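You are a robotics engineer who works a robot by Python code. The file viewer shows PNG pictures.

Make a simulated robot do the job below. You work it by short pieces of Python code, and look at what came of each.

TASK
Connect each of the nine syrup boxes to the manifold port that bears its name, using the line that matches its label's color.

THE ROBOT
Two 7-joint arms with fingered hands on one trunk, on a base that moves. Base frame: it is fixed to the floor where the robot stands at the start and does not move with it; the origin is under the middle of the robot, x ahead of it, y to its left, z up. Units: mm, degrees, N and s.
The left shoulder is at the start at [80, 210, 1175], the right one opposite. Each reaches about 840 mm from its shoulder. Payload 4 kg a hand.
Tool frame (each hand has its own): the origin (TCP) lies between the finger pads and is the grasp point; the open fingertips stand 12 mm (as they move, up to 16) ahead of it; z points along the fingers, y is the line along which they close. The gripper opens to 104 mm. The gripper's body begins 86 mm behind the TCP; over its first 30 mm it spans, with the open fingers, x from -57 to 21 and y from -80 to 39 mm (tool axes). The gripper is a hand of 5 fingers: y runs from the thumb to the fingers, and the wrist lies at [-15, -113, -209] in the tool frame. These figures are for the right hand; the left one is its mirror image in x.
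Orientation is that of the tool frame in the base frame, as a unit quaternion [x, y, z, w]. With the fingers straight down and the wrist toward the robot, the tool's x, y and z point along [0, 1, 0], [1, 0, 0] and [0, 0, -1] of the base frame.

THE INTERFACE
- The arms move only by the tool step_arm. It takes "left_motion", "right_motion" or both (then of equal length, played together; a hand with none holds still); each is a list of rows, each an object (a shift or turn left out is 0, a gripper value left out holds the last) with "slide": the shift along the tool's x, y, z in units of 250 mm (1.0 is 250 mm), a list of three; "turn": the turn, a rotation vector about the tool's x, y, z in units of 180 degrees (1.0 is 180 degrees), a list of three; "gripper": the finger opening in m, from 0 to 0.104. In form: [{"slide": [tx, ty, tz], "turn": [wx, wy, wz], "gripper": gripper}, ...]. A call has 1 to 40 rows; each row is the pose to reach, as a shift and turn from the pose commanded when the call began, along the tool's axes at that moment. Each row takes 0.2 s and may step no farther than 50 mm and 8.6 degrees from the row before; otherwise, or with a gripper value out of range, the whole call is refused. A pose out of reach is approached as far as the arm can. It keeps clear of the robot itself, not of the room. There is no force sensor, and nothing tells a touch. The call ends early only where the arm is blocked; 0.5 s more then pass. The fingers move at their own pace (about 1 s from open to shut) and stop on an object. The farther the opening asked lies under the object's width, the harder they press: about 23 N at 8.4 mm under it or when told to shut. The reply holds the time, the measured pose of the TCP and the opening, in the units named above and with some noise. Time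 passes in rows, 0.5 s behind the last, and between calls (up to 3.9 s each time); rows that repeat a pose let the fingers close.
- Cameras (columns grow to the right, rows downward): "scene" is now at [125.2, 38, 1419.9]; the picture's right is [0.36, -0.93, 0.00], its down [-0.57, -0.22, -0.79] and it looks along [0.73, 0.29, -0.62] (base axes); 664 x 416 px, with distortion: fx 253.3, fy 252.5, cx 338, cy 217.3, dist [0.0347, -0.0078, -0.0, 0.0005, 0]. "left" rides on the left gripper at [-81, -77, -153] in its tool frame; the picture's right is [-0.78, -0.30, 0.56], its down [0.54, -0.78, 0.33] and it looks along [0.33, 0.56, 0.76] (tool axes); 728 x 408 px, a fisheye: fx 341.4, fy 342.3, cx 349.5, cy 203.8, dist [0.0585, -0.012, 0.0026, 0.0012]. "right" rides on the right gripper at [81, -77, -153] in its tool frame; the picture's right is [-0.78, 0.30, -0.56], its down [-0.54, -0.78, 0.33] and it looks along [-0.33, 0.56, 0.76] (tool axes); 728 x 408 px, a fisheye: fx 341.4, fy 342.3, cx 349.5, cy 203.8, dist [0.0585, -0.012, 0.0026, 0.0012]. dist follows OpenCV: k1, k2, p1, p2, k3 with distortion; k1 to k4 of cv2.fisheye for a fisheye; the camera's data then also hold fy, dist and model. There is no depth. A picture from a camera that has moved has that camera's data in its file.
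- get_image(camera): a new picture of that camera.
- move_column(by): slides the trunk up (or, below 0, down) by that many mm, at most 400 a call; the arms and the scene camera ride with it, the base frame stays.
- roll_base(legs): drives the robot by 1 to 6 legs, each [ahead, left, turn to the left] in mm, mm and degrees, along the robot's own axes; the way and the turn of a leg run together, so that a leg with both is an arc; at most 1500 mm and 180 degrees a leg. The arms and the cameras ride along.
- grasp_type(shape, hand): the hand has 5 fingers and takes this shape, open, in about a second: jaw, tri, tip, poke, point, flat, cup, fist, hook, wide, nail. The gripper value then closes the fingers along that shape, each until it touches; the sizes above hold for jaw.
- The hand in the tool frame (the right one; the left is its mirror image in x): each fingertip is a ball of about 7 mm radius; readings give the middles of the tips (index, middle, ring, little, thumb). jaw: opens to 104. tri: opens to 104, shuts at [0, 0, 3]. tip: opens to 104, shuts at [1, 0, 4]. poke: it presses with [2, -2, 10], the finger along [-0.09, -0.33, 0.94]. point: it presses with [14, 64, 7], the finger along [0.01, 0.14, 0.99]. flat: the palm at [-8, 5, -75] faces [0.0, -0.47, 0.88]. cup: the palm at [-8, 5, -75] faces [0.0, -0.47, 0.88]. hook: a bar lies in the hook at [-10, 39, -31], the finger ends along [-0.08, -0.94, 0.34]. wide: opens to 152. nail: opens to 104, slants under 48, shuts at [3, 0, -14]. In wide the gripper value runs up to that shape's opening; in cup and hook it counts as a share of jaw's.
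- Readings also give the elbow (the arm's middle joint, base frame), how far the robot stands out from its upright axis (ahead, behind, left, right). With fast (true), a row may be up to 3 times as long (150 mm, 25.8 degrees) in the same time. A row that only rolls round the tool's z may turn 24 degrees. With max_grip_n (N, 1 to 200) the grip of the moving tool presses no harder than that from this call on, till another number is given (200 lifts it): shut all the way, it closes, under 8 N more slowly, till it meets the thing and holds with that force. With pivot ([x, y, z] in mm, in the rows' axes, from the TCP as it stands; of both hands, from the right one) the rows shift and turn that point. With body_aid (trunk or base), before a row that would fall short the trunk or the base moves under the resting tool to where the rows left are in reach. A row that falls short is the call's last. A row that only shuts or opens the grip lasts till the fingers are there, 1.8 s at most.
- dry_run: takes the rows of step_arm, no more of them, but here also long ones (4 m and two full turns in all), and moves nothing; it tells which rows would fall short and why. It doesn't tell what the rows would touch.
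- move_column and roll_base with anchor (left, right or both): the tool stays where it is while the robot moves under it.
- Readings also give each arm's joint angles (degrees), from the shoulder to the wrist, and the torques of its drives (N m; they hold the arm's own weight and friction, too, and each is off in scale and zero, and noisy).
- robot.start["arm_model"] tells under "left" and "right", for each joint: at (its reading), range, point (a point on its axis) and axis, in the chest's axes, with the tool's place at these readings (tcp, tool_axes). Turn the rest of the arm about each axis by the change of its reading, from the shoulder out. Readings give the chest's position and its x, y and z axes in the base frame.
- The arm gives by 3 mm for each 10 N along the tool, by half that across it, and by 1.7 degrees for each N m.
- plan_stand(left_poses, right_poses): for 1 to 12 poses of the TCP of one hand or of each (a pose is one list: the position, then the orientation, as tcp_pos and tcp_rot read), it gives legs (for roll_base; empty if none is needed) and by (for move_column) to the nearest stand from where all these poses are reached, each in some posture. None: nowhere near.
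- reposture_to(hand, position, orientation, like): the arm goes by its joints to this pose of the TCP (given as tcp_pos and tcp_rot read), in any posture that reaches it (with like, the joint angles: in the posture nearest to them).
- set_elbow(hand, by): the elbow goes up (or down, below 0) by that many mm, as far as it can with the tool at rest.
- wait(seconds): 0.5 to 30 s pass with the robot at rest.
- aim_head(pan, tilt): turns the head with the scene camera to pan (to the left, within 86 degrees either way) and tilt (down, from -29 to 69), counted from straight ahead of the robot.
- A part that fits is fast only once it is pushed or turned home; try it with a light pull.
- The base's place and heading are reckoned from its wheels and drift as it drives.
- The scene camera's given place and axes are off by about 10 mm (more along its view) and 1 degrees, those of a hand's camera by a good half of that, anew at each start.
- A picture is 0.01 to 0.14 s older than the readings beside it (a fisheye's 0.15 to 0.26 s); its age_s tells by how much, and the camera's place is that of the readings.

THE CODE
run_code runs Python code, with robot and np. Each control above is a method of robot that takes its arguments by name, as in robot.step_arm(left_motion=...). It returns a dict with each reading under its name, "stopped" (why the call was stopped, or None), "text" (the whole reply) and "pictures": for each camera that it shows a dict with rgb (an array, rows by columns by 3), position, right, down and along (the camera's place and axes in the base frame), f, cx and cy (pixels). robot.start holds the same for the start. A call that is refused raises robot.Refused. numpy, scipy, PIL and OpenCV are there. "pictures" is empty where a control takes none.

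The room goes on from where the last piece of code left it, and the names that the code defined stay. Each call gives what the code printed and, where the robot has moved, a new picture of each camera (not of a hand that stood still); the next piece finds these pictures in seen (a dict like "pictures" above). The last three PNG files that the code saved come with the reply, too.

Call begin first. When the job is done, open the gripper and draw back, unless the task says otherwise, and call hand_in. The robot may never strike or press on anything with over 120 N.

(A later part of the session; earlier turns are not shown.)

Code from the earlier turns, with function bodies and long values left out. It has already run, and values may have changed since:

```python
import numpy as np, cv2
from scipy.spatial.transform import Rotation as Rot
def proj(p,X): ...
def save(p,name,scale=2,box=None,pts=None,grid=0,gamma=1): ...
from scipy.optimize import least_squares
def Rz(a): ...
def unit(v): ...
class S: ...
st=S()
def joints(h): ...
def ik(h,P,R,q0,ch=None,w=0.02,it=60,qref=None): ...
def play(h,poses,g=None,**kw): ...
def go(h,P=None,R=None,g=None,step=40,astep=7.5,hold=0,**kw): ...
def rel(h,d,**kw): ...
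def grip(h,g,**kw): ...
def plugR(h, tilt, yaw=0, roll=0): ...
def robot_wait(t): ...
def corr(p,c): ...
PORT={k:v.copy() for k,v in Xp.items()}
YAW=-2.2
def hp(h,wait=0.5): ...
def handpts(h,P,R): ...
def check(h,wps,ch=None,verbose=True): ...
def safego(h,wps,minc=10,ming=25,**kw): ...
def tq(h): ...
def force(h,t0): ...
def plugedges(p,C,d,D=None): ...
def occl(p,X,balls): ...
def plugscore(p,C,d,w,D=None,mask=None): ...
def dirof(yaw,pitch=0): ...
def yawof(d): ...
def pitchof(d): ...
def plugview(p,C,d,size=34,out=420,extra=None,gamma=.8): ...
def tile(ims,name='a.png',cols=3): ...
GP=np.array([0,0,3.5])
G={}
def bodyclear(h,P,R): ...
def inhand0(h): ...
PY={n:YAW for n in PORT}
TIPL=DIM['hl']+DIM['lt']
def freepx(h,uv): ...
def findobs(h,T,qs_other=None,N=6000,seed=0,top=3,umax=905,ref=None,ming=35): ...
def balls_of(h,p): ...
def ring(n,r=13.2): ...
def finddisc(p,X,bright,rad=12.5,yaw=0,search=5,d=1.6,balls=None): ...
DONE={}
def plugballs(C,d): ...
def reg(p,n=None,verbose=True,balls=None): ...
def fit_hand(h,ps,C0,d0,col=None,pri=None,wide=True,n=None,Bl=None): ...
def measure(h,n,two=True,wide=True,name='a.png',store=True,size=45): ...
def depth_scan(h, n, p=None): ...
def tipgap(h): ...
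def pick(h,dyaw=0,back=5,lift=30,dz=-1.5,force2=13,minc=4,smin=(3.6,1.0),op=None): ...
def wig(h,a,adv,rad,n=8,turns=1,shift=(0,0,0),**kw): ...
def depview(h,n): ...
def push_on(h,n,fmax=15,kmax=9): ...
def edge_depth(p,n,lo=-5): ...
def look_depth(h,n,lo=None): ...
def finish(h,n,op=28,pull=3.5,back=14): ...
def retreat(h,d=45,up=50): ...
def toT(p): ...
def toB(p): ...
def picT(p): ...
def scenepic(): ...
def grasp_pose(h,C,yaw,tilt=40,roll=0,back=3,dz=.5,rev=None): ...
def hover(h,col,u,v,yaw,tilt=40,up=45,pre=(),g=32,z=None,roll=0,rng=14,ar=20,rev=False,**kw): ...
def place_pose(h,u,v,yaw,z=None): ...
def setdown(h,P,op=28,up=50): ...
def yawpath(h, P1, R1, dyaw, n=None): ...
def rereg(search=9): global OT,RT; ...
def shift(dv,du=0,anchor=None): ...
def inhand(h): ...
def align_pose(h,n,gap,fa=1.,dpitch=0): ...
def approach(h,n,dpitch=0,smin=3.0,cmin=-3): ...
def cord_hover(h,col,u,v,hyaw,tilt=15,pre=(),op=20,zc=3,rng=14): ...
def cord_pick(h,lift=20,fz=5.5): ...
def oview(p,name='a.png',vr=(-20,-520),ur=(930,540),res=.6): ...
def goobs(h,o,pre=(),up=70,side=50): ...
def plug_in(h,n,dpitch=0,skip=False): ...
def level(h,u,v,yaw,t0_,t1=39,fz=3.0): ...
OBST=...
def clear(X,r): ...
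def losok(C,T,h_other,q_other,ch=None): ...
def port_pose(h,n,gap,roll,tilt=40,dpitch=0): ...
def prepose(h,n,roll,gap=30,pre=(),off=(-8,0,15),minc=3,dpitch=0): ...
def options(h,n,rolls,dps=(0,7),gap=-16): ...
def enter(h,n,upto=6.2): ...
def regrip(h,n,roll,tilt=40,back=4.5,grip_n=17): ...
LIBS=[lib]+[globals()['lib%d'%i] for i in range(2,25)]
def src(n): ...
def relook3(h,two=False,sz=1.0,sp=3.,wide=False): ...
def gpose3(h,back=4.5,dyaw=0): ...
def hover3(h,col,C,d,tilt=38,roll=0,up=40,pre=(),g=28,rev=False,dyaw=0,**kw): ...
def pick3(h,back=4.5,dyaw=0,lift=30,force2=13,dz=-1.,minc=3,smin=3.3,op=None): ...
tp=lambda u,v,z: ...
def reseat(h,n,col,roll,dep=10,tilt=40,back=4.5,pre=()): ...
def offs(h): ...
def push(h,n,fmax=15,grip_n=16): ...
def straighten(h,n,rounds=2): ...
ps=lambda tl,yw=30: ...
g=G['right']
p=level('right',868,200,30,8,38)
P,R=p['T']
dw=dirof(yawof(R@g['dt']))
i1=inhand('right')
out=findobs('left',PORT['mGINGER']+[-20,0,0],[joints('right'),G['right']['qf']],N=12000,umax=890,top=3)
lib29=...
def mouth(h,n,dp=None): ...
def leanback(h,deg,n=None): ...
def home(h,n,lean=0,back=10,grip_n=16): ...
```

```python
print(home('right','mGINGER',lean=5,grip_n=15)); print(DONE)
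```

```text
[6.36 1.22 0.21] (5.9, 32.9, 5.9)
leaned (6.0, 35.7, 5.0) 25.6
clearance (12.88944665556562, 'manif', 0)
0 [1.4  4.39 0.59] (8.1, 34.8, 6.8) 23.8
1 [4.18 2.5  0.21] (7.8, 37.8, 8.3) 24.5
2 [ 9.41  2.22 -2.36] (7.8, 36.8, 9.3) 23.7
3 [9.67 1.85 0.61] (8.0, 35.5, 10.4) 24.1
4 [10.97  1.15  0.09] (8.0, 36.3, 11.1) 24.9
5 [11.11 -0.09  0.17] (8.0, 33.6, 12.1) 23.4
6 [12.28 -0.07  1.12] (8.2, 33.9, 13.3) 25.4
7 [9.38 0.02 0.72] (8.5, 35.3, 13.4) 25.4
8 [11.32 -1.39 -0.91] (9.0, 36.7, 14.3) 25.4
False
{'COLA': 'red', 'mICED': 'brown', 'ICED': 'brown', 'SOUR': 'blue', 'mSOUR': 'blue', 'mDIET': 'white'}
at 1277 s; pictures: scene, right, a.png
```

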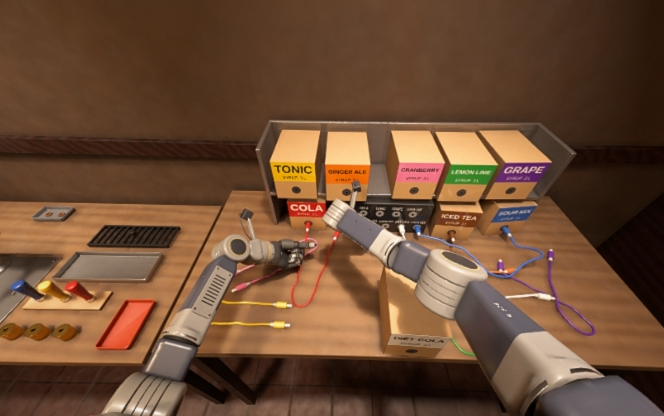

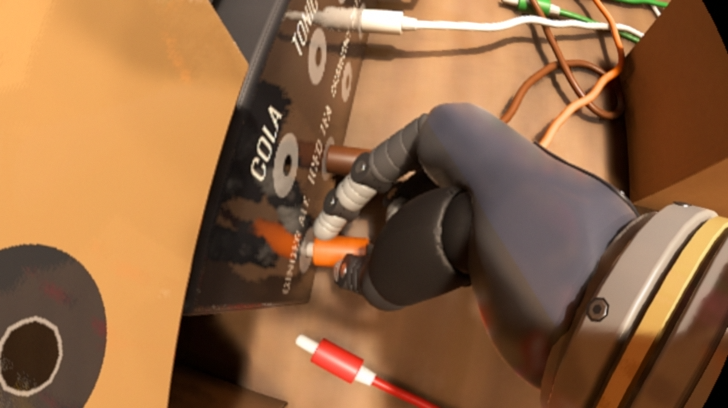

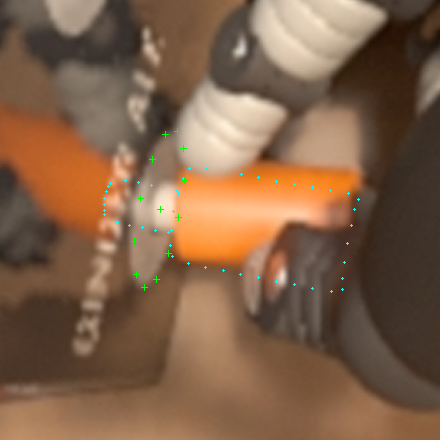

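```python
g=G['right']; a=dirof(YAW); rel('right',-a*3); print(force('right',g['t0']))
regrip('right','mGINGER',22,tilt=38,back=5,grip_n=16); print(offs('right'))
```

```text
[ 7.89 -1.16 -1.56]
released (8.0, 41.0, 11.1)
regrip clearance (24.999073447973956, 'manif', 0)
before closing (8.0, 35.2, 5.5) [-0.3  -1.02 -0.37]
[0.76 0.87 0.96] 24.3 (8.2, 35.6, 6.7)
{'out': 4.3, 'back': -0.5, 'skew': 22.7, 'gap': 27.1, 'mid': np.float64(-59.7)}
at 1286 s; pictures: scene, right, a.png
```

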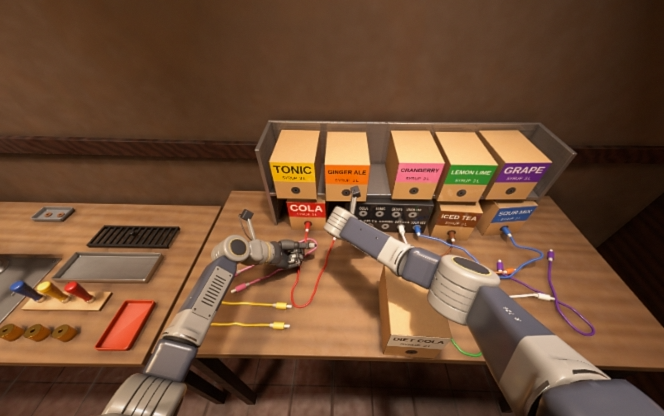

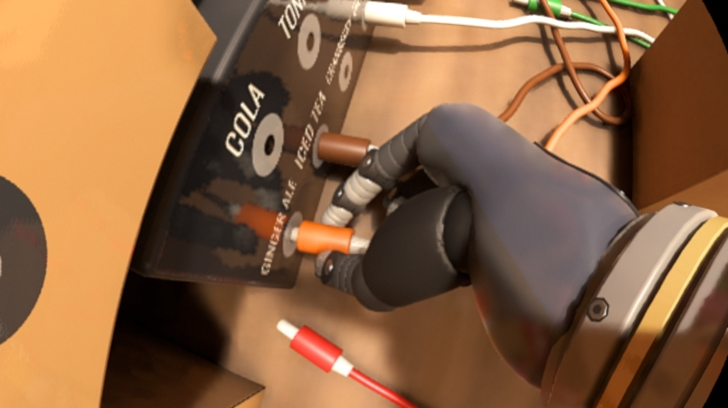

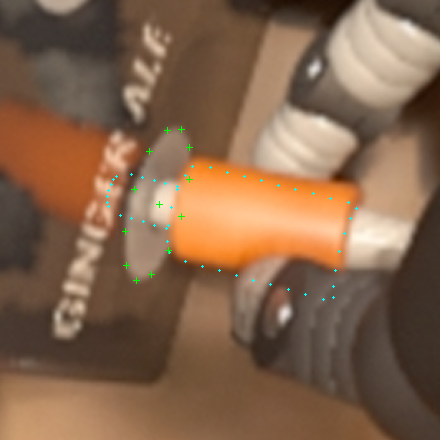

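```python
print(np.array(st.r['right_fingertips']),st.r['right_gripper_width'])
pl=hp('left'); print(np.array(st.r['right_fingertips']))
tile([plugview(pl,PORT['mGINGER']-dirof(YAW)*20,dirof(YAW),size=60,out=600,extra=ring('mGINGER'))])
```

```text
[[ 13.1  11.4   3.6]
 [ -7.3  -2.1 -59.7]
 [-25.1  -5.  -64.7]
 [-37.4  -6.6 -69.7]
 [  0.2 -12.4   3.4]] 9.3
[[  5.2  13.1   5.2]
 [ -7.3  -2.1 -59.7]
 [-25.8  -3.6 -66. ]
 [-37.4  -6.6 -69.7]
 [ -1.7 -10.7   3.1]]
at 1287 s; pictures: scene, a.png
```

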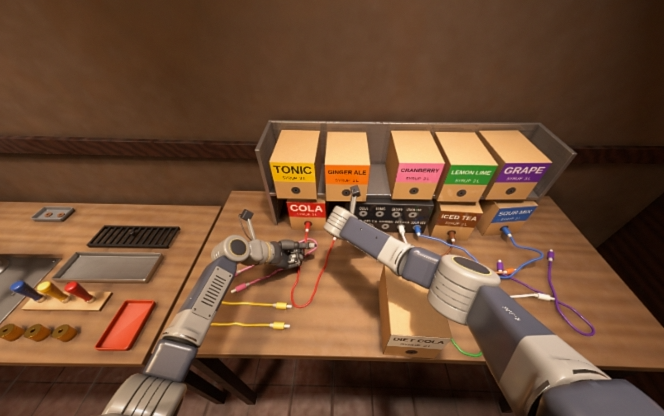

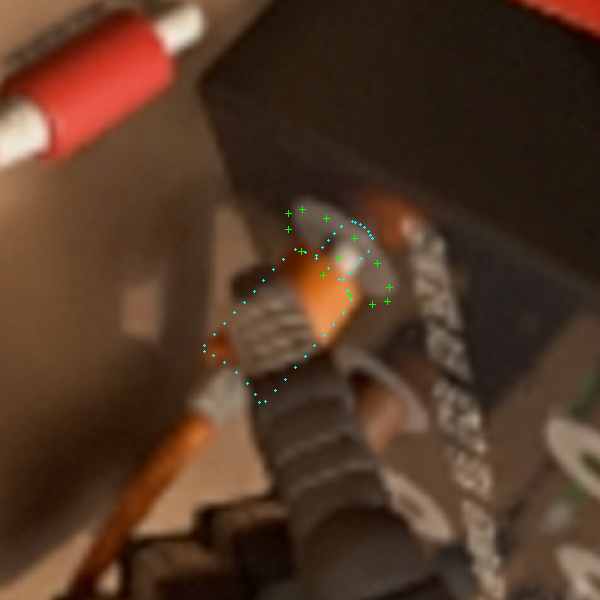

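```python
regrip('right','mGINGER',18,tilt=36,back=20.5,grip_n=12); print(np.array(st.r['right_fingertips'])[[0,4]])
```

```text
released (5.8, 31.4, 7.1)
regrip clearance (39.511387341760155, 'GINGER', 6)
before closing (5.5, 32.1, -10.2) [-0.06  1.5   0.7 ]
[ 0.98 -0.64 -1.42] 19.2 (5.5, 30.4, 5.9)
[[-0.2 15.4  3.2]
 [-0.1 -3.2  2.1]]
at 1296 s; pictures: scene, right, a.png
```

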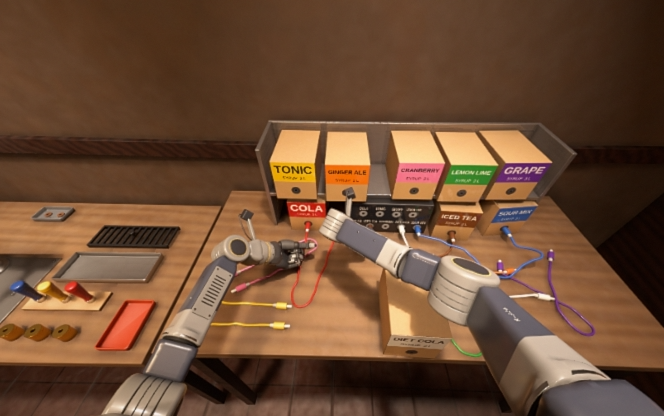

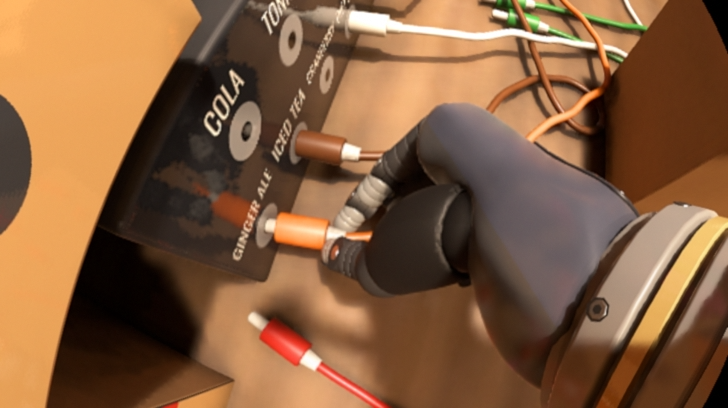

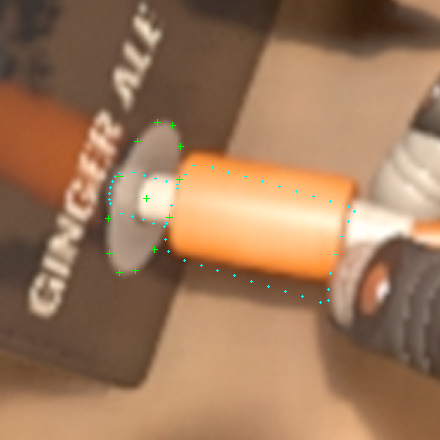

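```python
lib30='''
def push_on(h,n,fmax=15,kmax=9,gapmin=19,rad=1.6):
    g=G[h]; a=dirof(PY[n]); F=force(h,g['t0']); ok=False
    for k in range(kmax):
        if g['dep']<2 and F@a>4.5: print('missed the hole'); break
        lat=F-a*(F@a); adv=3 if F@a<9 else (1.5 if F@a<fmax-1.5 else 0)
        wig(h,a,adv,rad,shift=-np.clip(lat*.35,-1,1)+[0,0,.1*adv]); F=force(h,g['t0']); d=look_depth(h,n); f=np.array(st.r[h+'_fingertips']); print(k,F.round(1),d,round(tipgap(h),1),round(f[0,0]-f[4,0],1))
        if d[0]>=12.2 and d[2]>11: ok=True; break
        if F@a>fmax+2 or tipgap(h)<gapmin or abs(f[0,0]-f[4,0])>9: break
    tile([depview(h,n)]); return ok
'''
exec(lib30); LIBS.append(lib30)
rel('right',[0,3,0.5]); print(force('right',G['right']['t0']))
ok=push_on('right','mGINGER',gapmin=15,kmax=7); print(ok)
```

```text
[-0.63  0.88 -0.19]
0 [ 4.1  0.8 -0.1] (6.0, 31.5, 6.0) 19.5 1.0
1 [8.1 0.5 0.5] (6.5, 34.8, 7.5) 18.4 2.0
2 [ 9.9  0.6 -1.2] (7.5, 34.0, 10.0) 19.8 3.0
3 [10.5  0.1  1.1] (7.8, 36.8, 10.5) 19.1 1.7
4 [12.1 -0.8 -1.2] (9.5, 39.5, 11.9) 19.8 1.9
5 [11.2 -0.9 -0.5] (10.5, 36.2, 12.1) 19.8 1.9
6 [12.9 -1.6 -1.6] (10.8, 38.0, 13.7) 19.9 3.0
False
at 1315 s; pictures: scene, right, a.png
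```

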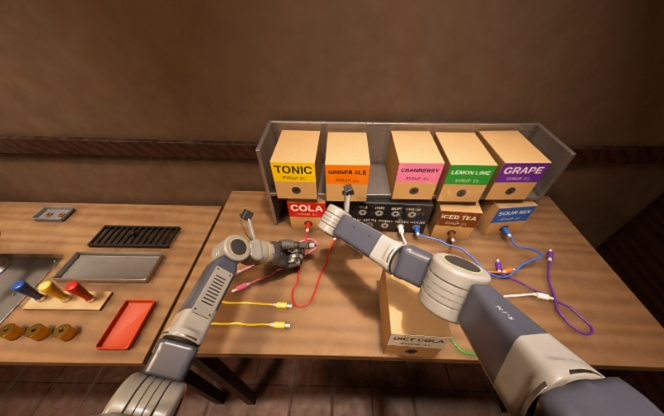

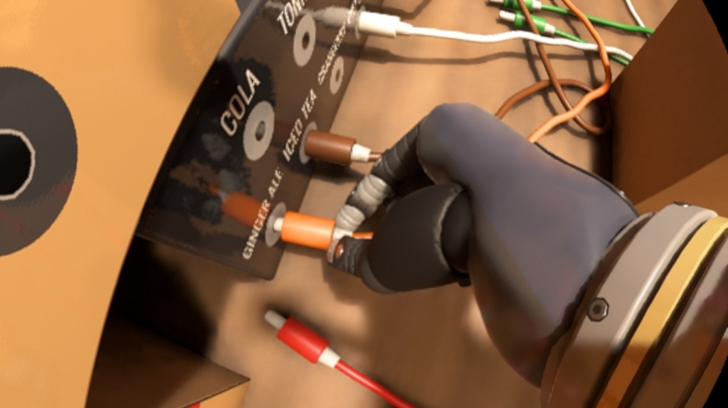

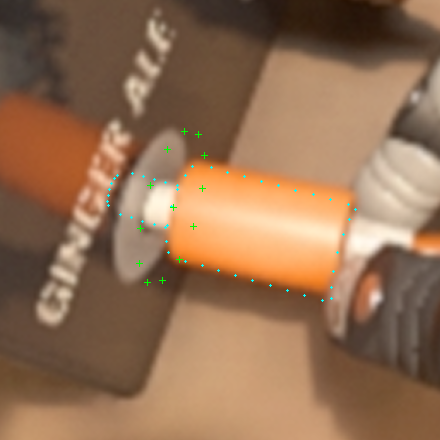

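```python
lib31='''
MK=[k for k in PORT if k[0]=='m']
def manif_fit(ps,search=7,apply=False,balls=()):
    B=list(balls)
    for k in DONE: B+=plugballs(PORT[k]-dirof(PY[k])*15,dirof(PY[k]))
    B=np.array(B); ob=[]
    for i,p in enumerate(ps):
        for k in PORT:
            w=PORT[k]-p['position']; L=np.linalg.norm(w); cosv=abs(unit(w)@dirof(PY[k]))
            if w@p['along']<10 or L>900 or cosv<.2 or k=='DIET': continue
            d=finddisc(p,PORT[k],k[0]=='m',rad=13.2,yaw=PY[k],search=search*(1 if cosv>.5 else 1.8),d=min(4,max(1.2,.7*L/p['f']/cosv**.7)),balls=B)
            if d and d['q']>.04 and abs(d['r']-13.2)<1.4: ob.append((i,k,d['uv']))
    c=np.mean([PORT[k] for k in MK],0); mv=lambda k,x:Rz(x[2])@(PORT[k]-c)+c+[x[0],x[1],0] if k[0]=='m' else PORT[k]
    def f(x):
        Q=[corr(p,x[3+6*i:9+6*i]) for i,p in enumerate(ps)]
        return np.r_[np.concatenate([proj(Q[i],mv(k,x))-uv for i,k,uv in ob]),x[:3]*[.02,.05,.05],(x[3:].reshape(-1,6)/np.array([1.5,1.5,1.5,.15,.15,.15])*.15).ravel()]
    so=least_squares(f,np.zeros(3+6*len(ps)),loss='soft_l1',f_scale=.3); x=so.x
    print([[k for i,k,_ in ob if i==j] for j in range(len(ps))]); print('manifold du,dv,dyaw',x[:3],'res',np.median(abs(so.fun[:2*len(ob)])).round(2),'cams',x[3:].reshape(-1,6).round(1))
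    if apply:
        new={k:mv(k,x) for k in MK}
        for k in MK: PORT[k]=new[k]; PY[k]=PY[k]+x[2]
    return x[:3]
'''
exec(lib31); LIBS.append(lib31)
g=G['right']; a=dirof(YAW); rel('right',-a*4); print(force('right',g['t0']))
pr=hp('right'); pl=hp('left',0); ps_=scenepic(); P,R=pr['T']
x=manif_fit([pr,pl,ps_],balls=list(balls_of('right',pr))+plugballs(PORT['mGINGER']-a*18,a))
save(ps_,'a.png',scale=4,box=(250,110,480,260))
```

```text
[ 6.89 -1.06 -0.82]
[['mCOLA', 'mCRAN', 'mICED', 'mTONIC'], ['COLA', 'CRAN', 'GINGER', 'LEMON', 'TONIC', 'mCOLA', 'mCRAN', 'mDIET', 'mGRAPE', 'mLEMON', 'mTONIC'], ['COLA', 'CRAN', 'LEMON', 'TONIC', 'mCOLA', 'mCRAN', 'mGRAPE', 'mLEMON', 'mTONIC']]
manifold du,dv,dyaw [ 5.44  2.83 -1.97] res 0.07 cams [[-0.9 -1.8  0.2 -0.1 -0.1  0. ]
 [ 2.3 -1.6  0.6 -0.1 -0.   0.1]
 [ 0.8 -0.7  1.2  0.1  0.   0. ]]
at 1316 s; pictures: scene, a.png
```

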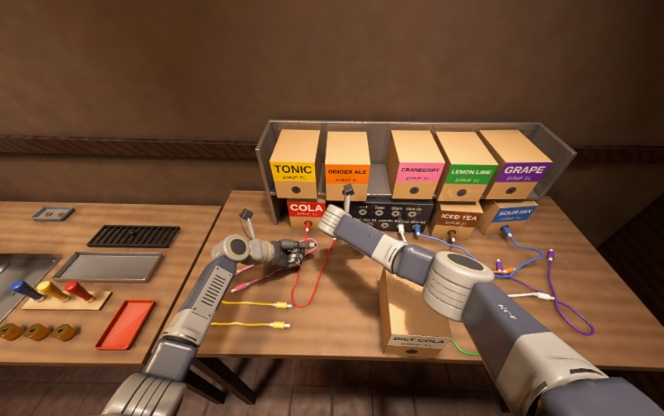

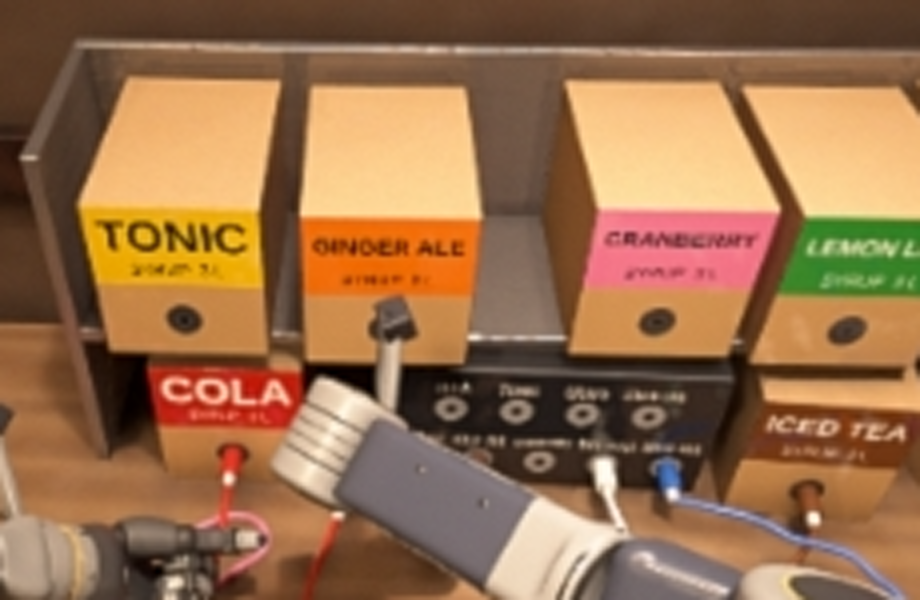

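```python
x=manif_fit([pr,pl,ps_],balls=list(balls_of('right',pr))+plugballs(PORT['mGINGER']-a*18,a),apply=True)
OBST['manif']=([964,-57,850],[1170,219,985])
g=G['right']; a=dirof(PY['mGINGER']); P,R=pr['T']; g['Ct']=R.T@(PORT['mGINGER']+a*(7.5-TIPL)-P); g['dt']=R.T@a
measure('right','mGINGER',wide=False,size=36); print(force('right',g['t0']),np.array(st.r['right_fingertips'])[[0,4]],offs('right'))
```

```text
[['mCOLA', 'mCRAN', 'mICED', 'mTONIC'], ['COLA', 'CRAN', 'GINGER', 'LEMON', 'TONIC', 'mCOLA', 'mCRAN', 'mDIET', 'mGRAPE', 'mLEMON', 'mTONIC'], ['COLA', 'CRAN', 'LEMON', 'TONIC', 'mCOLA', 'mCRAN', 'mGRAPE', 'mLEMON', 'mTONIC']]
manifold du,dv,dyaw [ 5.44  2.83 -1.97] res 0.07 cams [[-0.9 -1.8  0.2 -0.1 -0.1  0. ]
 [ 2.3 -1.6  0.6 -0.1 -0.   0.1]
 [ 0.8 -0.7  1.2  0.1  0.   0. ]]
 reg right 5 seen [-1.  -1.8  0.5 -0.  -0.1  0.1]; reg left 13 seen [ 2.1 -1.5  0.7 -0.1 -0.   0.1];
tip-port [7.2  0.72 2.83] yaw/pitch 6.7 5.3 score [4.81, 4.53] Ct [15.17  5.08 14.89] dt [ 0.84 -0.11  0.53] w 8.5
[ 5.62 -0.97  0.05] [[ 0.9 15.8  3.6]
 [-2.3 -1.9  2.9]] {'out': 1.5, 'back': 19.7, 'skew': 3.6, 'gap': 18.0, 'mid': np.float64(-58.0)}
at 1317 s; pictures: scene, a.png
```

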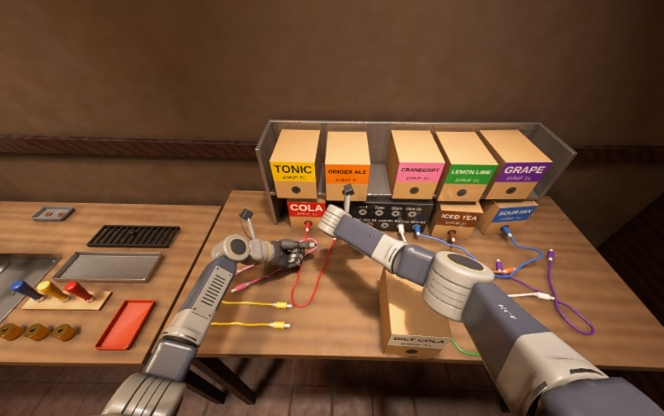

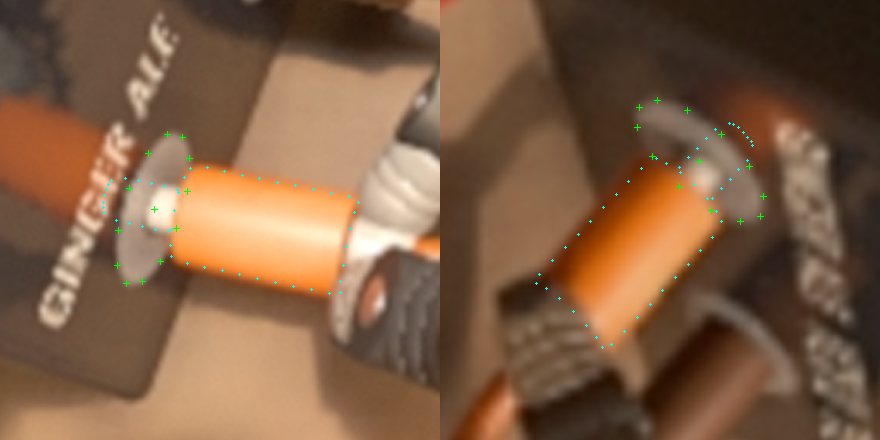

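```python
lib32='''
def push_cl(h,n,fmax=10.5,kmax=5,rad=1.2,gapmin=15):
    g=G[h]; a=dirof(PY[n]); ok=False
    for k in range(kmax):
        F=force(h,g['t0']); d=g['dw']; lat=d-a*(d@a); lever=(g['Ct']+g['dt']*TIPL-GP)@g['dt']-min(6,max(0,g['e'][0]))
        sh=np.clip(lat*lever*.85,-4,4); adv=float(np.clip((fmax-F@a)/1.7,-1,3.5))
        if np.linalg.norm(sh)>2: rel(h,sh,step=2); sh=sh*0
        wig(h,a,adv,rad,shift=sh); F=force(h,g['t0'])
        piv=g['Ct']-g['dt']*((g['Ct']-GP)@g['dt']); s_=(g['Ct']-piv)@g['dt']; g['dt']=st.cmd[h][1].T@a; g['Ct']=piv+s_*g['dt']
        measure(h,n,wide=False,size=36,name=None); dep=edge_depth(g['ps'][0],n,3); g['dep']=dep[0]; g['pd']=g['ps'][0]; f=np.array(st.r[h+'_fingertips'])
        print('  ->',k,F.round(1),dep,round(tipgap(h),1),round(f[0,0]-f[4,0],1))
        if dep[0]>=12.2 and g['e'][0]>11: ok=True; break
        if n not in g['ps'][0].get('saw',[]) and n not in g['ps'][1].get('saw',[]): print('port lost'); break
        if F@a>fmax+3 or tipgap(h)<gapmin: break
    tile(g['ims']); return ok
'''
exec(lib32); LIBS.append(lib32)
ok=push_cl('right','mGINGER',kmax=3); print(ok)
```

```text
reg right 6 seen [-0.  -1.7 -0.8 -0.2 -0.   0. ]; reg left 12 seen [ 2.4 -1.5  0.5 -0.2 -0.1 -0. ];
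tip-port [7.48 0.9  3.33] yaw/pitch 5.5 3.4 score [4.91, 4.54] Ct [14.17  6.4  15.66] dt [ 0.83 -0.08  0.55] w 8.5
  -> 0 [10.7  1.1  0.1] (7.75, 37.3) 19.4 2.1
 reg right 6 seen [-0.2 -1.8  0.6 -0.1  0.1 -0.1]; reg left 12 seen [ 2.  -1.2  0.6 -0.1 -0.2 -0. ];
tip-port [8.07 0.43 3.19] yaw/pitch 2.1 1.9 score [4.85, 4.64] Ct [14.31  7.86 16.02] dt [ 0.83 -0.02  0.55] w 9.0
  -> 1 [9.3 2.  0.7] (8.75, 36.3) 19.4 2.1
 reg right 6 seen [-1.3 -1.6 -0.4 -0.1 -0.  -0.1]; reg left 12 seen [ 2.  -1.2  0.6 -0.1 -0.2  0. ];
tip-port [8.47 0.28 2.87] yaw/pitch 0.4 0.3 score [4.84, 4.54] Ct [13.96  8.56 16.37] dt [0.82 0.01 0.57] w 9.0
  -> 2 [9.4 1.7 2.8] (9.25, 38.2) 18.6 1.4
False
at 1327 s; pictures: scene, right, a.png
```

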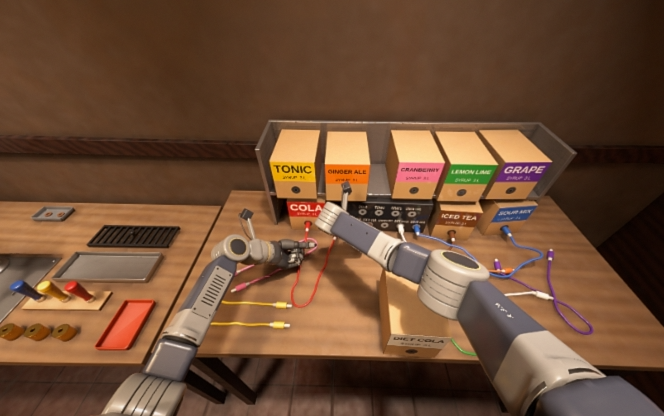

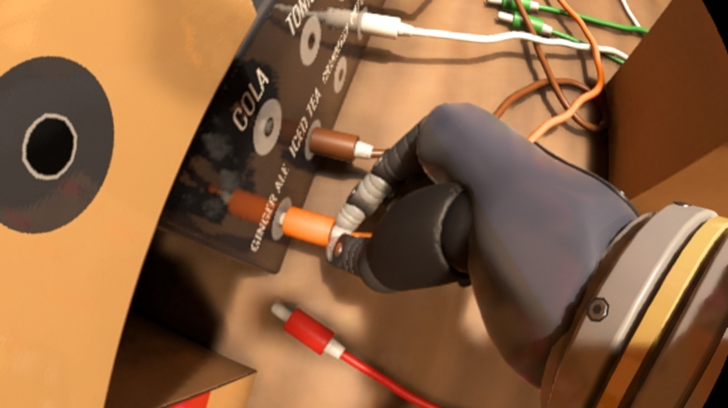

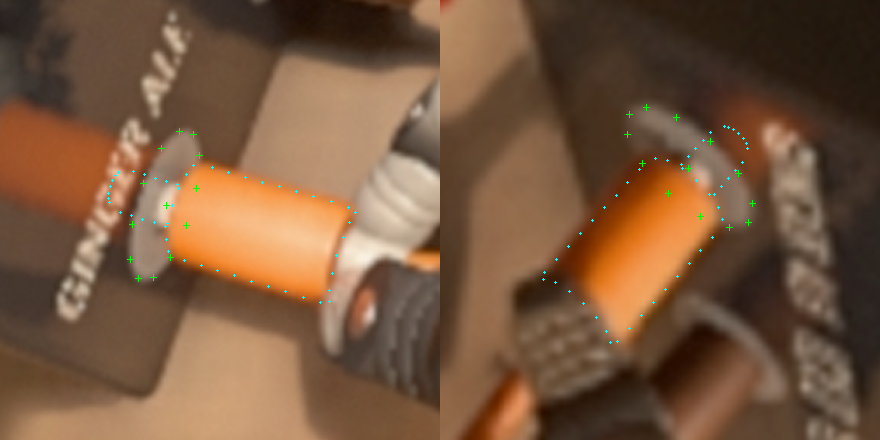

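```python
g=G['right']; a=dirof(PY['mGINGER'])
for k in range(6):
    F=force('right',g['t0']); lat=F-a*(F@a); adv=float(np.clip((11-F@a)/1.5,0,2))
    wig('right',a,adv,1.8,shift=-np.clip(lat*.3,-.8,.8)); F=force('right',g['t0']); d=look_depth('right','mGINGER'); print(k,F.round(1),d,'mGINGER' in g['pd']['saw'])
    if d[0]>=12.2: break
pr=hp('right'); pl=hp('left',0); ps_=scenepic()
x=manif_fit([pr,pl,ps_],search=4,balls=list(balls_of('right',pr))+plugballs(PORT['mGINGER']-a*16,a))
tile([depview('right','mGINGER')])
```

```text
0 [8.9 1.  2.4] (9.4, 36.5, 8.4) True
1 [10.8  0.4  2.5] (9.5, 37.1, 9.5) True
2 [10.5  1.9  1.9] (9.8, 37.8, 9.6) True
3 [9.3 0.7 0.9] (10.8, 37.9, 10.2) True
4 [10.5  0.6  0.8] (11.5, 42.5, 11.4) True
5 [11.3  0.2  0.1] (11.8, 36.0, 11.9) True
[['GINGER', 'mCOLA', 'mCRAN', 'mGINGER', 'mICED', 'mTONIC'], ['COLA', 'CRAN', 'GINGER', 'LEMON', 'TONIC', 'mCOLA', 'mCRAN', 'mGINGER', 'mGRAPE', 'mICED', 'mLEMON', 'mTONIC'], ['COLA', 'CRAN', 'LEMON', 'TONIC', 'mCOLA', 'mCRAN', 'mGRAPE', 'mLEMON', 'mTONIC']]
manifold du,dv,dyaw [ 0.59  0.56 -0.33] res 0.06 cams [[-1.6 -1.7  0.7 -0.1 -0.   0.1]
 [ 1.8 -1.3  0.8 -0.1 -0.1  0.1]
 [ 0.6 -0.5  0.6  0.1  0.  -0. ]]
at 1344 s; pictures: scene, right, a.png
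```

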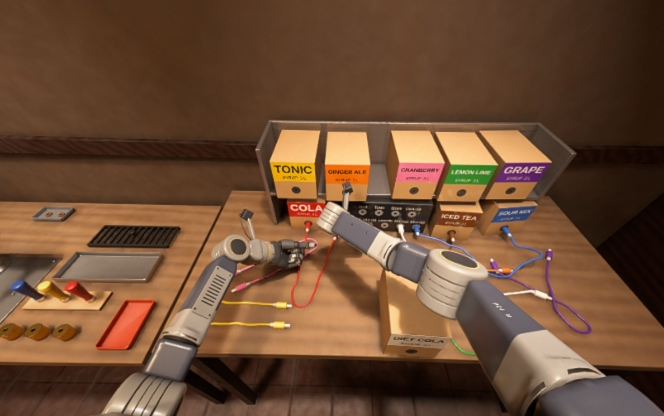

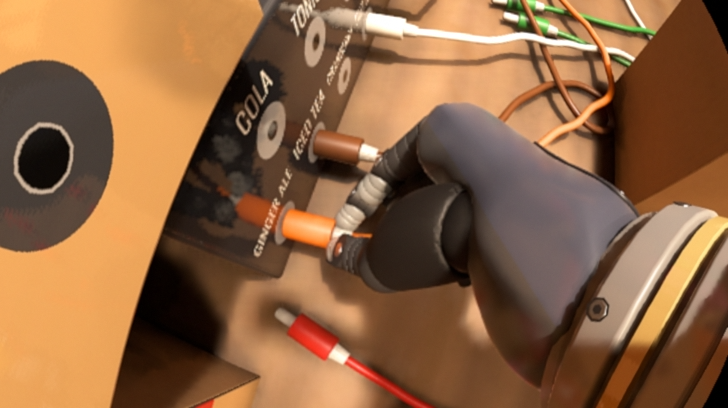

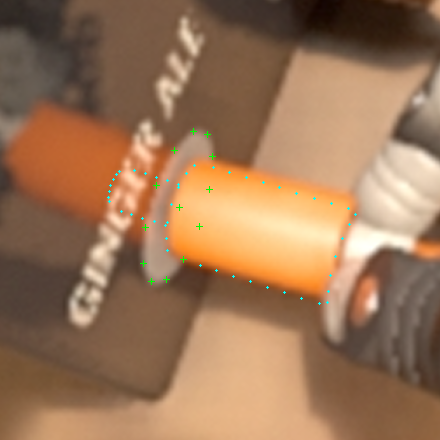

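```python
x=manif_fit([pr,pl,ps_],search=4,balls=list(balls_of('right',pr))+plugballs(PORT['mGINGER']-a*16,a),apply=True)
for k in range(5):
    F=force('right',g['t0']); lat=F-a*(F@a); adv=float(np.clip((11.5-F@a)/1.5,0.2,2))
    wig('right',a,adv,1.8,shift=-np.clip(lat*.3,-.8,.8)); F=force('right',g['t0']); d=look_depth('right','mGINGER'); print(k,F.round(1),d,'mGINGER' in g['pd']['saw'])
    if d[0]>=12.9: break
print(finish('right','mGINGER',back=8)); print(DONE)
```

```text
[['GINGER', 'mCOLA', 'mCRAN', 'mGINGER', 'mICED', 'mTONIC'], ['COLA', 'CRAN', 'GINGER', 'LEMON', 'TONIC', 'mCOLA', 'mCRAN', 'mGINGER', 'mGRAPE', 'mICED', 'mLEMON', 'mTONIC'], ['COLA', 'CRAN', 'LEMON', 'TONIC', 'mCOLA', 'mCRAN', 'mGRAPE', 'mLEMON', 'mTONIC']]
manifold du,dv,dyaw [ 0.59  0.56 -0.33] res 0.06 cams [[-1.6 -1.7  0.7 -0.1 -0.   0.1]
 [ 1.8 -1.3  0.8 -0.1 -0.1  0.1]
 [ 0.6 -0.5  0.6  0.1  0.  -0. ]]
0 [8.7 1.2 1.7] (12.2, 34.3, 12.4) True
1 [9.7 0.5 0.7] (12.8, 27.1, 13.1) True
2 [12.  -1.1 -0.1] (12.8, 24.3, 13.7) True
3 [10.8 -0.9  1.6] (12.8, 26.1, 13.5) True
4 [10.1 -0.6 -0.1] (12.8, 24.7, 13.6) True
seat [11.45 -0.65 -1.27]
pull [-1.36  0.94 -1.33] depth (12.5, 23.8, -0.8)
free depth (12.5, 26.5, -7.1)
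True
{'COLA': 'red', 'mICED': 'brown', 'ICED': 'brown', 'SOUR': 'blue', 'mSOUR': 'blue', 'mDIET': 'white', 'mGINGER': 'orange'}
at 1371 s; pictures: scene, right, a.png
```

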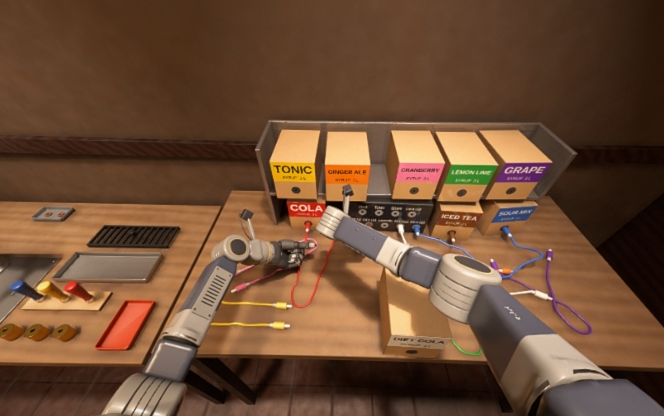

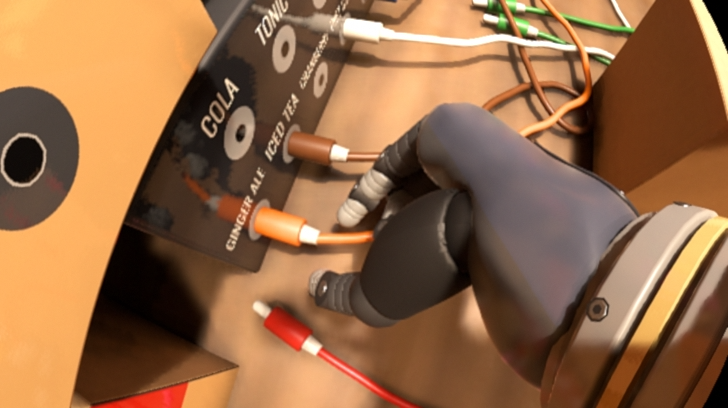

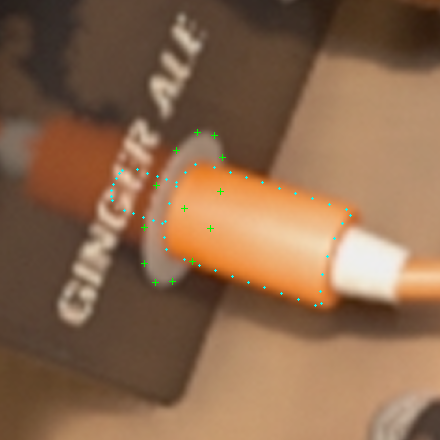

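```python
lib33='''
def seat(p,n,mask_h=None):
    a=dirof(PY[n]); B=list(balls_of(p['hand'],p)) if 'hand' in p else []; best=[]
    for dep in np.arange(6,16.1,.25):
        sc=[]
        for dv in (-.8,0,.8):
            C=PORT[n]+a*(dep-TIPL)+np.cross([0,0,1],a)*dv; X,uv,nn,K=plugedges(p,C,a); m=((X-PORT[n])@a<-20)&(abs((X-C)@a+14)<.5)
            if B: m&=occl(p,X,np.array(B))
            sc.append(plugscore(p,C,a,.9,mask=m) if m.sum()>2 else 0)
        best.append((max(sc),dep))
    s_,d=max(best); return float(d),round(float(s_),1)
def seats(h,ns,p=None,name='a.png'):
    p=p or hp(h); ims=[]
    for n in ns:
        q=reg(p,n,verbose=False,balls=list(balls_of(h,p))); print(n,'front',edge_depth(q,n,4),'rear',seat(q,n),n in q.get('saw',[]))
        ims.append(plugview(q,PORT[n]-dirof(PY[n])*14.3,dirof(PY[n]),size=32,out=330,extra=ring(n)))
    tile(ims,name,cols=4)
'''
exec(lib33); LIBS.append(lib33); print(src('plugscore'))
P,R=st.cmd['right']; t0=tq('right'); rel('right',[-6,0,35],step=10); print(force('right',t0))
pr=hp('right'); pl=hp('left',0); ps_=scenepic()
x=manif_fit([pr,pl,ps_],search=4,balls=list(balls_of('right',pr)),apply=True)
seats('right',['mGINGER','mICED','mDIET'],pr); seats('left',['mGINGER','mICED','COLA'],pl,'b.png')
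```

```text
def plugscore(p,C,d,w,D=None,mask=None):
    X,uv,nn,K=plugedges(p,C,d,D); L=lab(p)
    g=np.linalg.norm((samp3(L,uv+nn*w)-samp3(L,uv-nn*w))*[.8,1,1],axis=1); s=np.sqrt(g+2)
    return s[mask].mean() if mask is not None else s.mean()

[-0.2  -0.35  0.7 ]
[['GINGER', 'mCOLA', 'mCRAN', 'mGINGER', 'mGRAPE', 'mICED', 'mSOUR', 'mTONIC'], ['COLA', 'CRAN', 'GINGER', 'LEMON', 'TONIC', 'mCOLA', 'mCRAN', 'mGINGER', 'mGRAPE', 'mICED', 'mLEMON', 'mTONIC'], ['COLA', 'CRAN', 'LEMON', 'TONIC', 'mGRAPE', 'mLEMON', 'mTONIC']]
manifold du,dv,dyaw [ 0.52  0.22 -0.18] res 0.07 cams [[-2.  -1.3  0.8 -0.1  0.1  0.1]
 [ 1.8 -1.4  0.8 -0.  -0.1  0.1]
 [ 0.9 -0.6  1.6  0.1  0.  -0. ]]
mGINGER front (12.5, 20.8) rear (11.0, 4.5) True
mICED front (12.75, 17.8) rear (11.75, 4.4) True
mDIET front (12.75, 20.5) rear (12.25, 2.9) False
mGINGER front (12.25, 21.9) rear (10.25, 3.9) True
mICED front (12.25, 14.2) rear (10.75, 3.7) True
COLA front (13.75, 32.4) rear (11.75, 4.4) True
at 1372 s; pictures: scene, right, a.png, b.png
```

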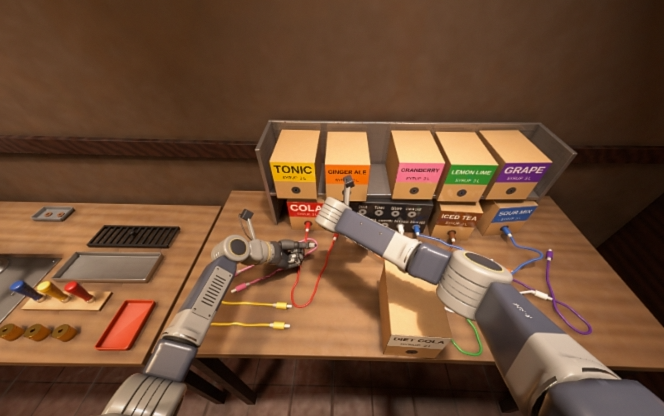

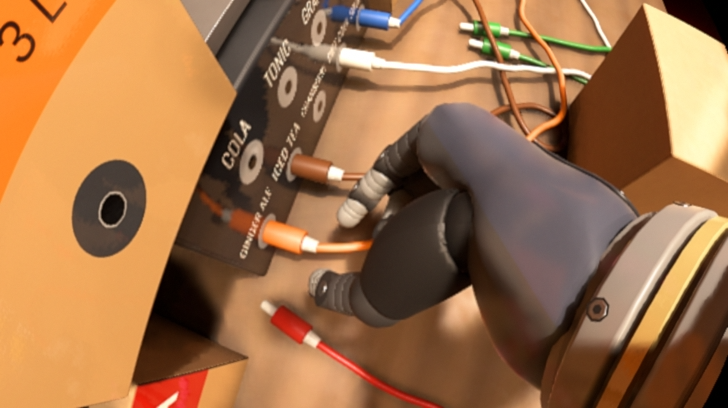

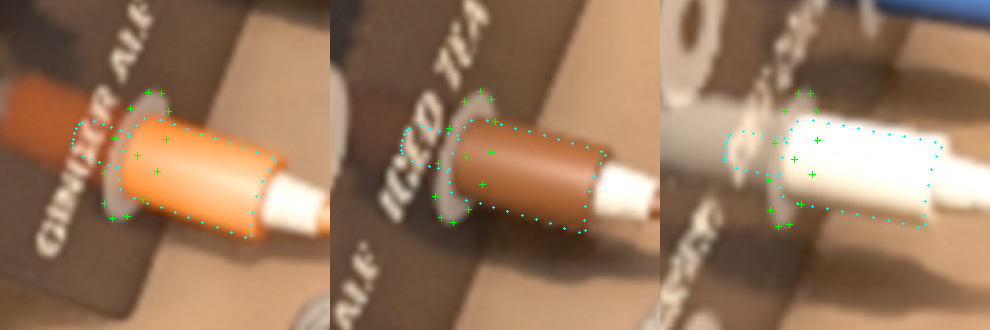

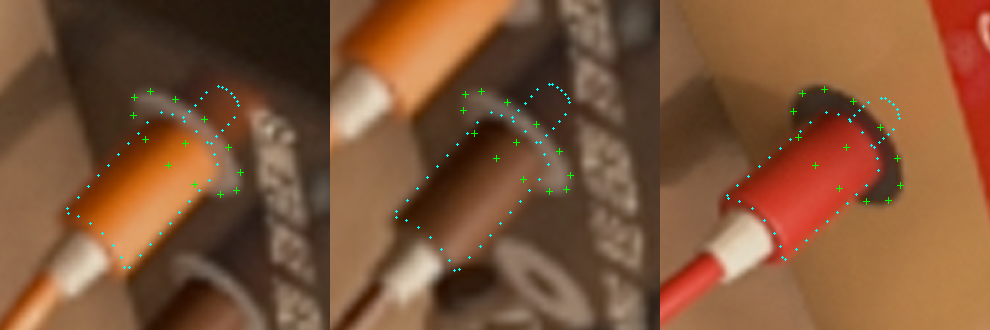

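```python
P,R=st.cmd['right']
print(safego('right',[(P+[-30,-20,70],R),(np.array([830,-60,1090.]),plugR('right',45,50,15))],minc=3))
P,R=st.cmd['left']
print(safego('left',[(P+[0,30,80],R),(np.array([860,450,1040.]),plugR('left',35,-20,0))]))
shift(-200); rereg(5)
im=hover('left','red',955,249,-17,tilt=36,up=50,g=27,rng=8,ar=15); tile([im])
P,R=grasp_pose('left',G['left']['C'],G['left']['yaw'],36); print(bodyclear('left',P,R),clear(*handpts('left',P,R)))
```

```text
right clear (42, 'manif', 1) gap 92 ikerr 0.0 marg 11 q [ 71.  67. -76.  93.  64. -59.  76.] OK
True
left clear (50, 'table', 2) gap 372 ikerr 0.0 marg 22 q [ 35.  52. -71.  94.   3. -93. 120.] OK
True
rereg [15, 9, 11] [-0.5  -3.6   0.22] res 0.32
chest [ 253.28   55.05 1294.1 ]
rereg [15, 9, 11] [-0.03 -0.04  0.  ] res 0.32
left clear (27, 'manif', 1) gap 339 ikerr 0.0 marg 25 q [ 19.  50. -71.  59.  -3. -71. 134.] OK
plug [953.14 249.09 860.5 ] -19.3 score [4.92 1.36] tool-cmd [ 1.46 -1.81 -2.78] [ 0.78 -1.41 -3.03]
((8.765658611217077, 'diet', 5), np.float64(0.12157280676181102)) (0.09549150281247876, 'table', 0)
at 1382 s; pictures: scene, right, left, a.png
```

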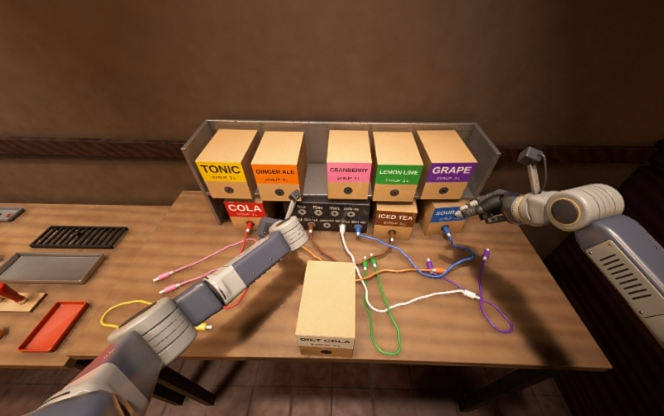

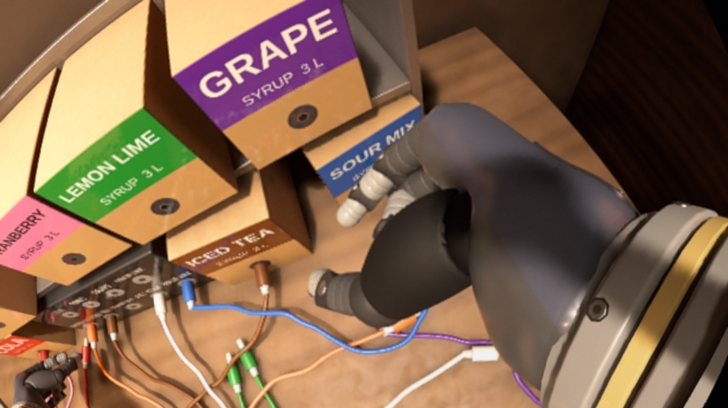

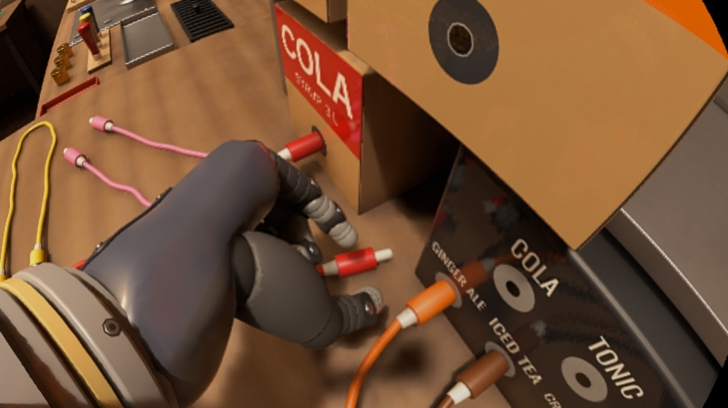

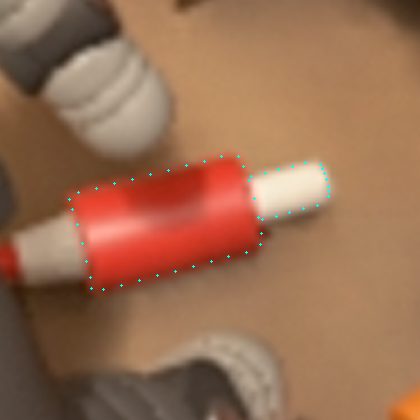

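```python
lib34='''
def preobs(h,n,roll,tilt=38,extra=(),N=12000,umax=885,go_=True):
    g=G[h]; oth='left' if h=='right' else 'right'; R=plugR(h,tilt,PY[n],roll); a=dirof(PY[n]); qs=[]
    for gap in (20,-16):
        P=PORT[n]-a*(gap+TIPL+5)-R@GP; q,e=ik(h,P,R,joints(h)); qs.append(q); print(gap,q.round(),round(e,1),bodyclear(h,P,R)[0])
    out=findobs(oth,PORT[n]+[-20,0,0],qs+[joints(h)]+list(extra),N=N,umax=umax,top=3)
    return out
'''
exec(lib34); LIBS.append(lib34)
qg=ik('left',*grasp_pose('left',G['left']['C'],G['left']['yaw'],37),joints('left'))[0]
out=preobs('left','mCOLA',-25,42,[qg]); print(goobs('right',out[0]))
G['left']['tilt']=37
print(pick('left',back=7,lift=25,force2=12.5,op=27,dz=-1.0,minc=2),offs('left'))
```

```text
20 [ 14.  49. -58.  65.   6. -77. 148.] 0.0 (50.79593283788245, 'diet', 3)
-16 [  9.  54. -56.  53.   9. -71. 147.] 0.0 (15.176687638526921, 'manif', 0)
397 P [866.  15. 927.] cam [ 872.  -99. 1068.] q [ 29.  53. -75.  65.  67. -54. 125.] 35 table 106
405 P [884.  36. 943.] cam [ 839. -115. 1036.] q [ 30.  37. -65.  59.  93. -28.  72.] 29 table 88
406 P [866.  -3. 936.] cam [ 882. -133. 1062.] q [ 32.  50. -70.  55.  88. -53.  84.] 40 table 127
right clear (35, 'table', 2) gap 129 ikerr 0.0 marg 39 q [ 29.  53. -75.  65.  67. -54. 125.] OK
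True
plug [951.81 249.28 860.5 ] -19.9 score [4.69 1.32] tool-cmd [ 0.58 -1.03 -2.44] [ 1.01 -1.8  -0.88]
plug [952.19 249.34 860.5 ] -19.3 score [4.8  1.38] tool-cmd [ 0.77 -0.29  0.04] [ 1.02 -0.33 -0.24]
F [-0.37 -0.06  0.5 ] tips above axis 2.0 Ct [-4.76 -0.59  9.52]
tip gaps 27.4 26.6 26.6
in hand [-6.31 -2.27  8.63] [-0.83 -0.02  0.56] pitch 2.8 [5.01]
True {'out': 1.1, 'back': 7.3, 'skew': -0.6, 'gap': 26.6, 'mid': np.float64(-58.2)}
at 1393 s; pictures: scene, right, left, a.png
```

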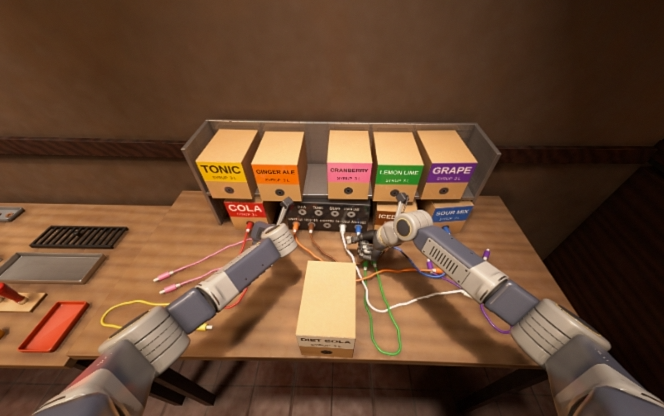

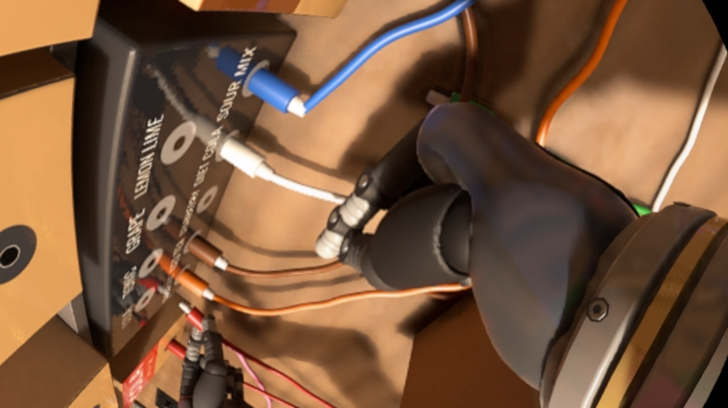

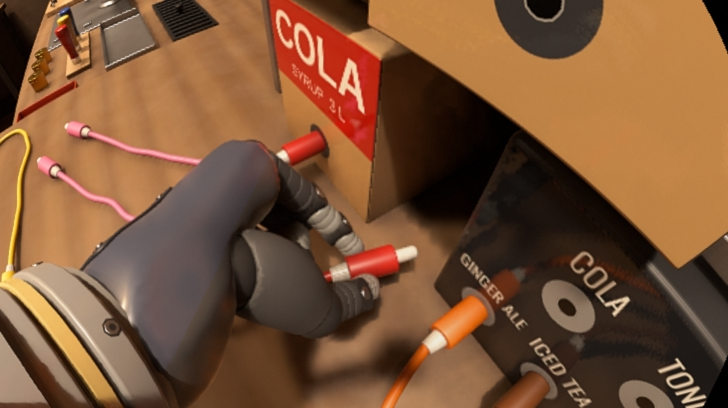

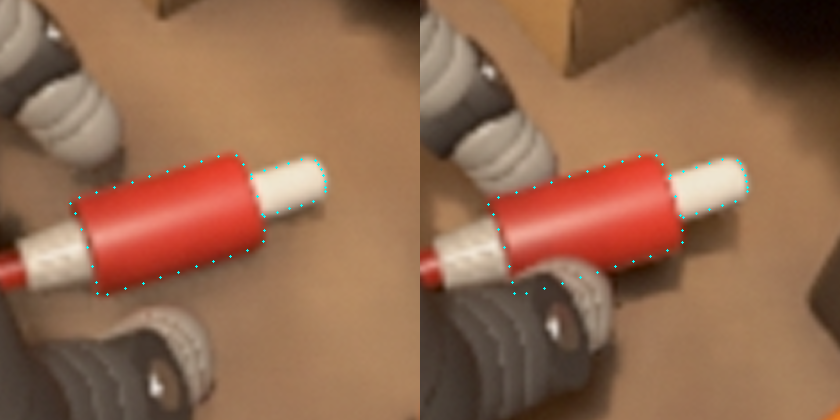

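```python
P,R=st.cmd['left']
prepose('left','mCOLA',-22,gap=16,pre=[(P+[-18,-5,25],R)],off=(-4,35,2))
measure('left','mCOLA'); print(offs('left'))
```

```text
final [  6.  58. -55.  47.  15. -76. 139.] 0.0 (3.199884955473241, 'GINGER', 6)
left clear (25, 'manif', 0) gap 110 ikerr 0.0 marg 31 q [ 11.  54. -57.  59.  13. -81. 141.] OK
 reg left 7 seen [ 0.1 -0.4  1.4 -0.1  0.1 -0.2]; reg right 8 seen [-0.1 -0.3 -0.3 -0.   0.1 -0. ];
tip-port [-15.59  -1.75   4.56] yaw/pitch -1.9 10.2 score [4.45, 4.46] Ct [-7.1  -2.46  8.73] dt [-0.9  -0.11  0.42] w 10.9
{'out': 1.5, 'back': 8.5, 'skew': -3.8, 'gap': 25.5, 'mid': np.float64(-58.2)}
at 1397 s; pictures: scene, left, a.png
```

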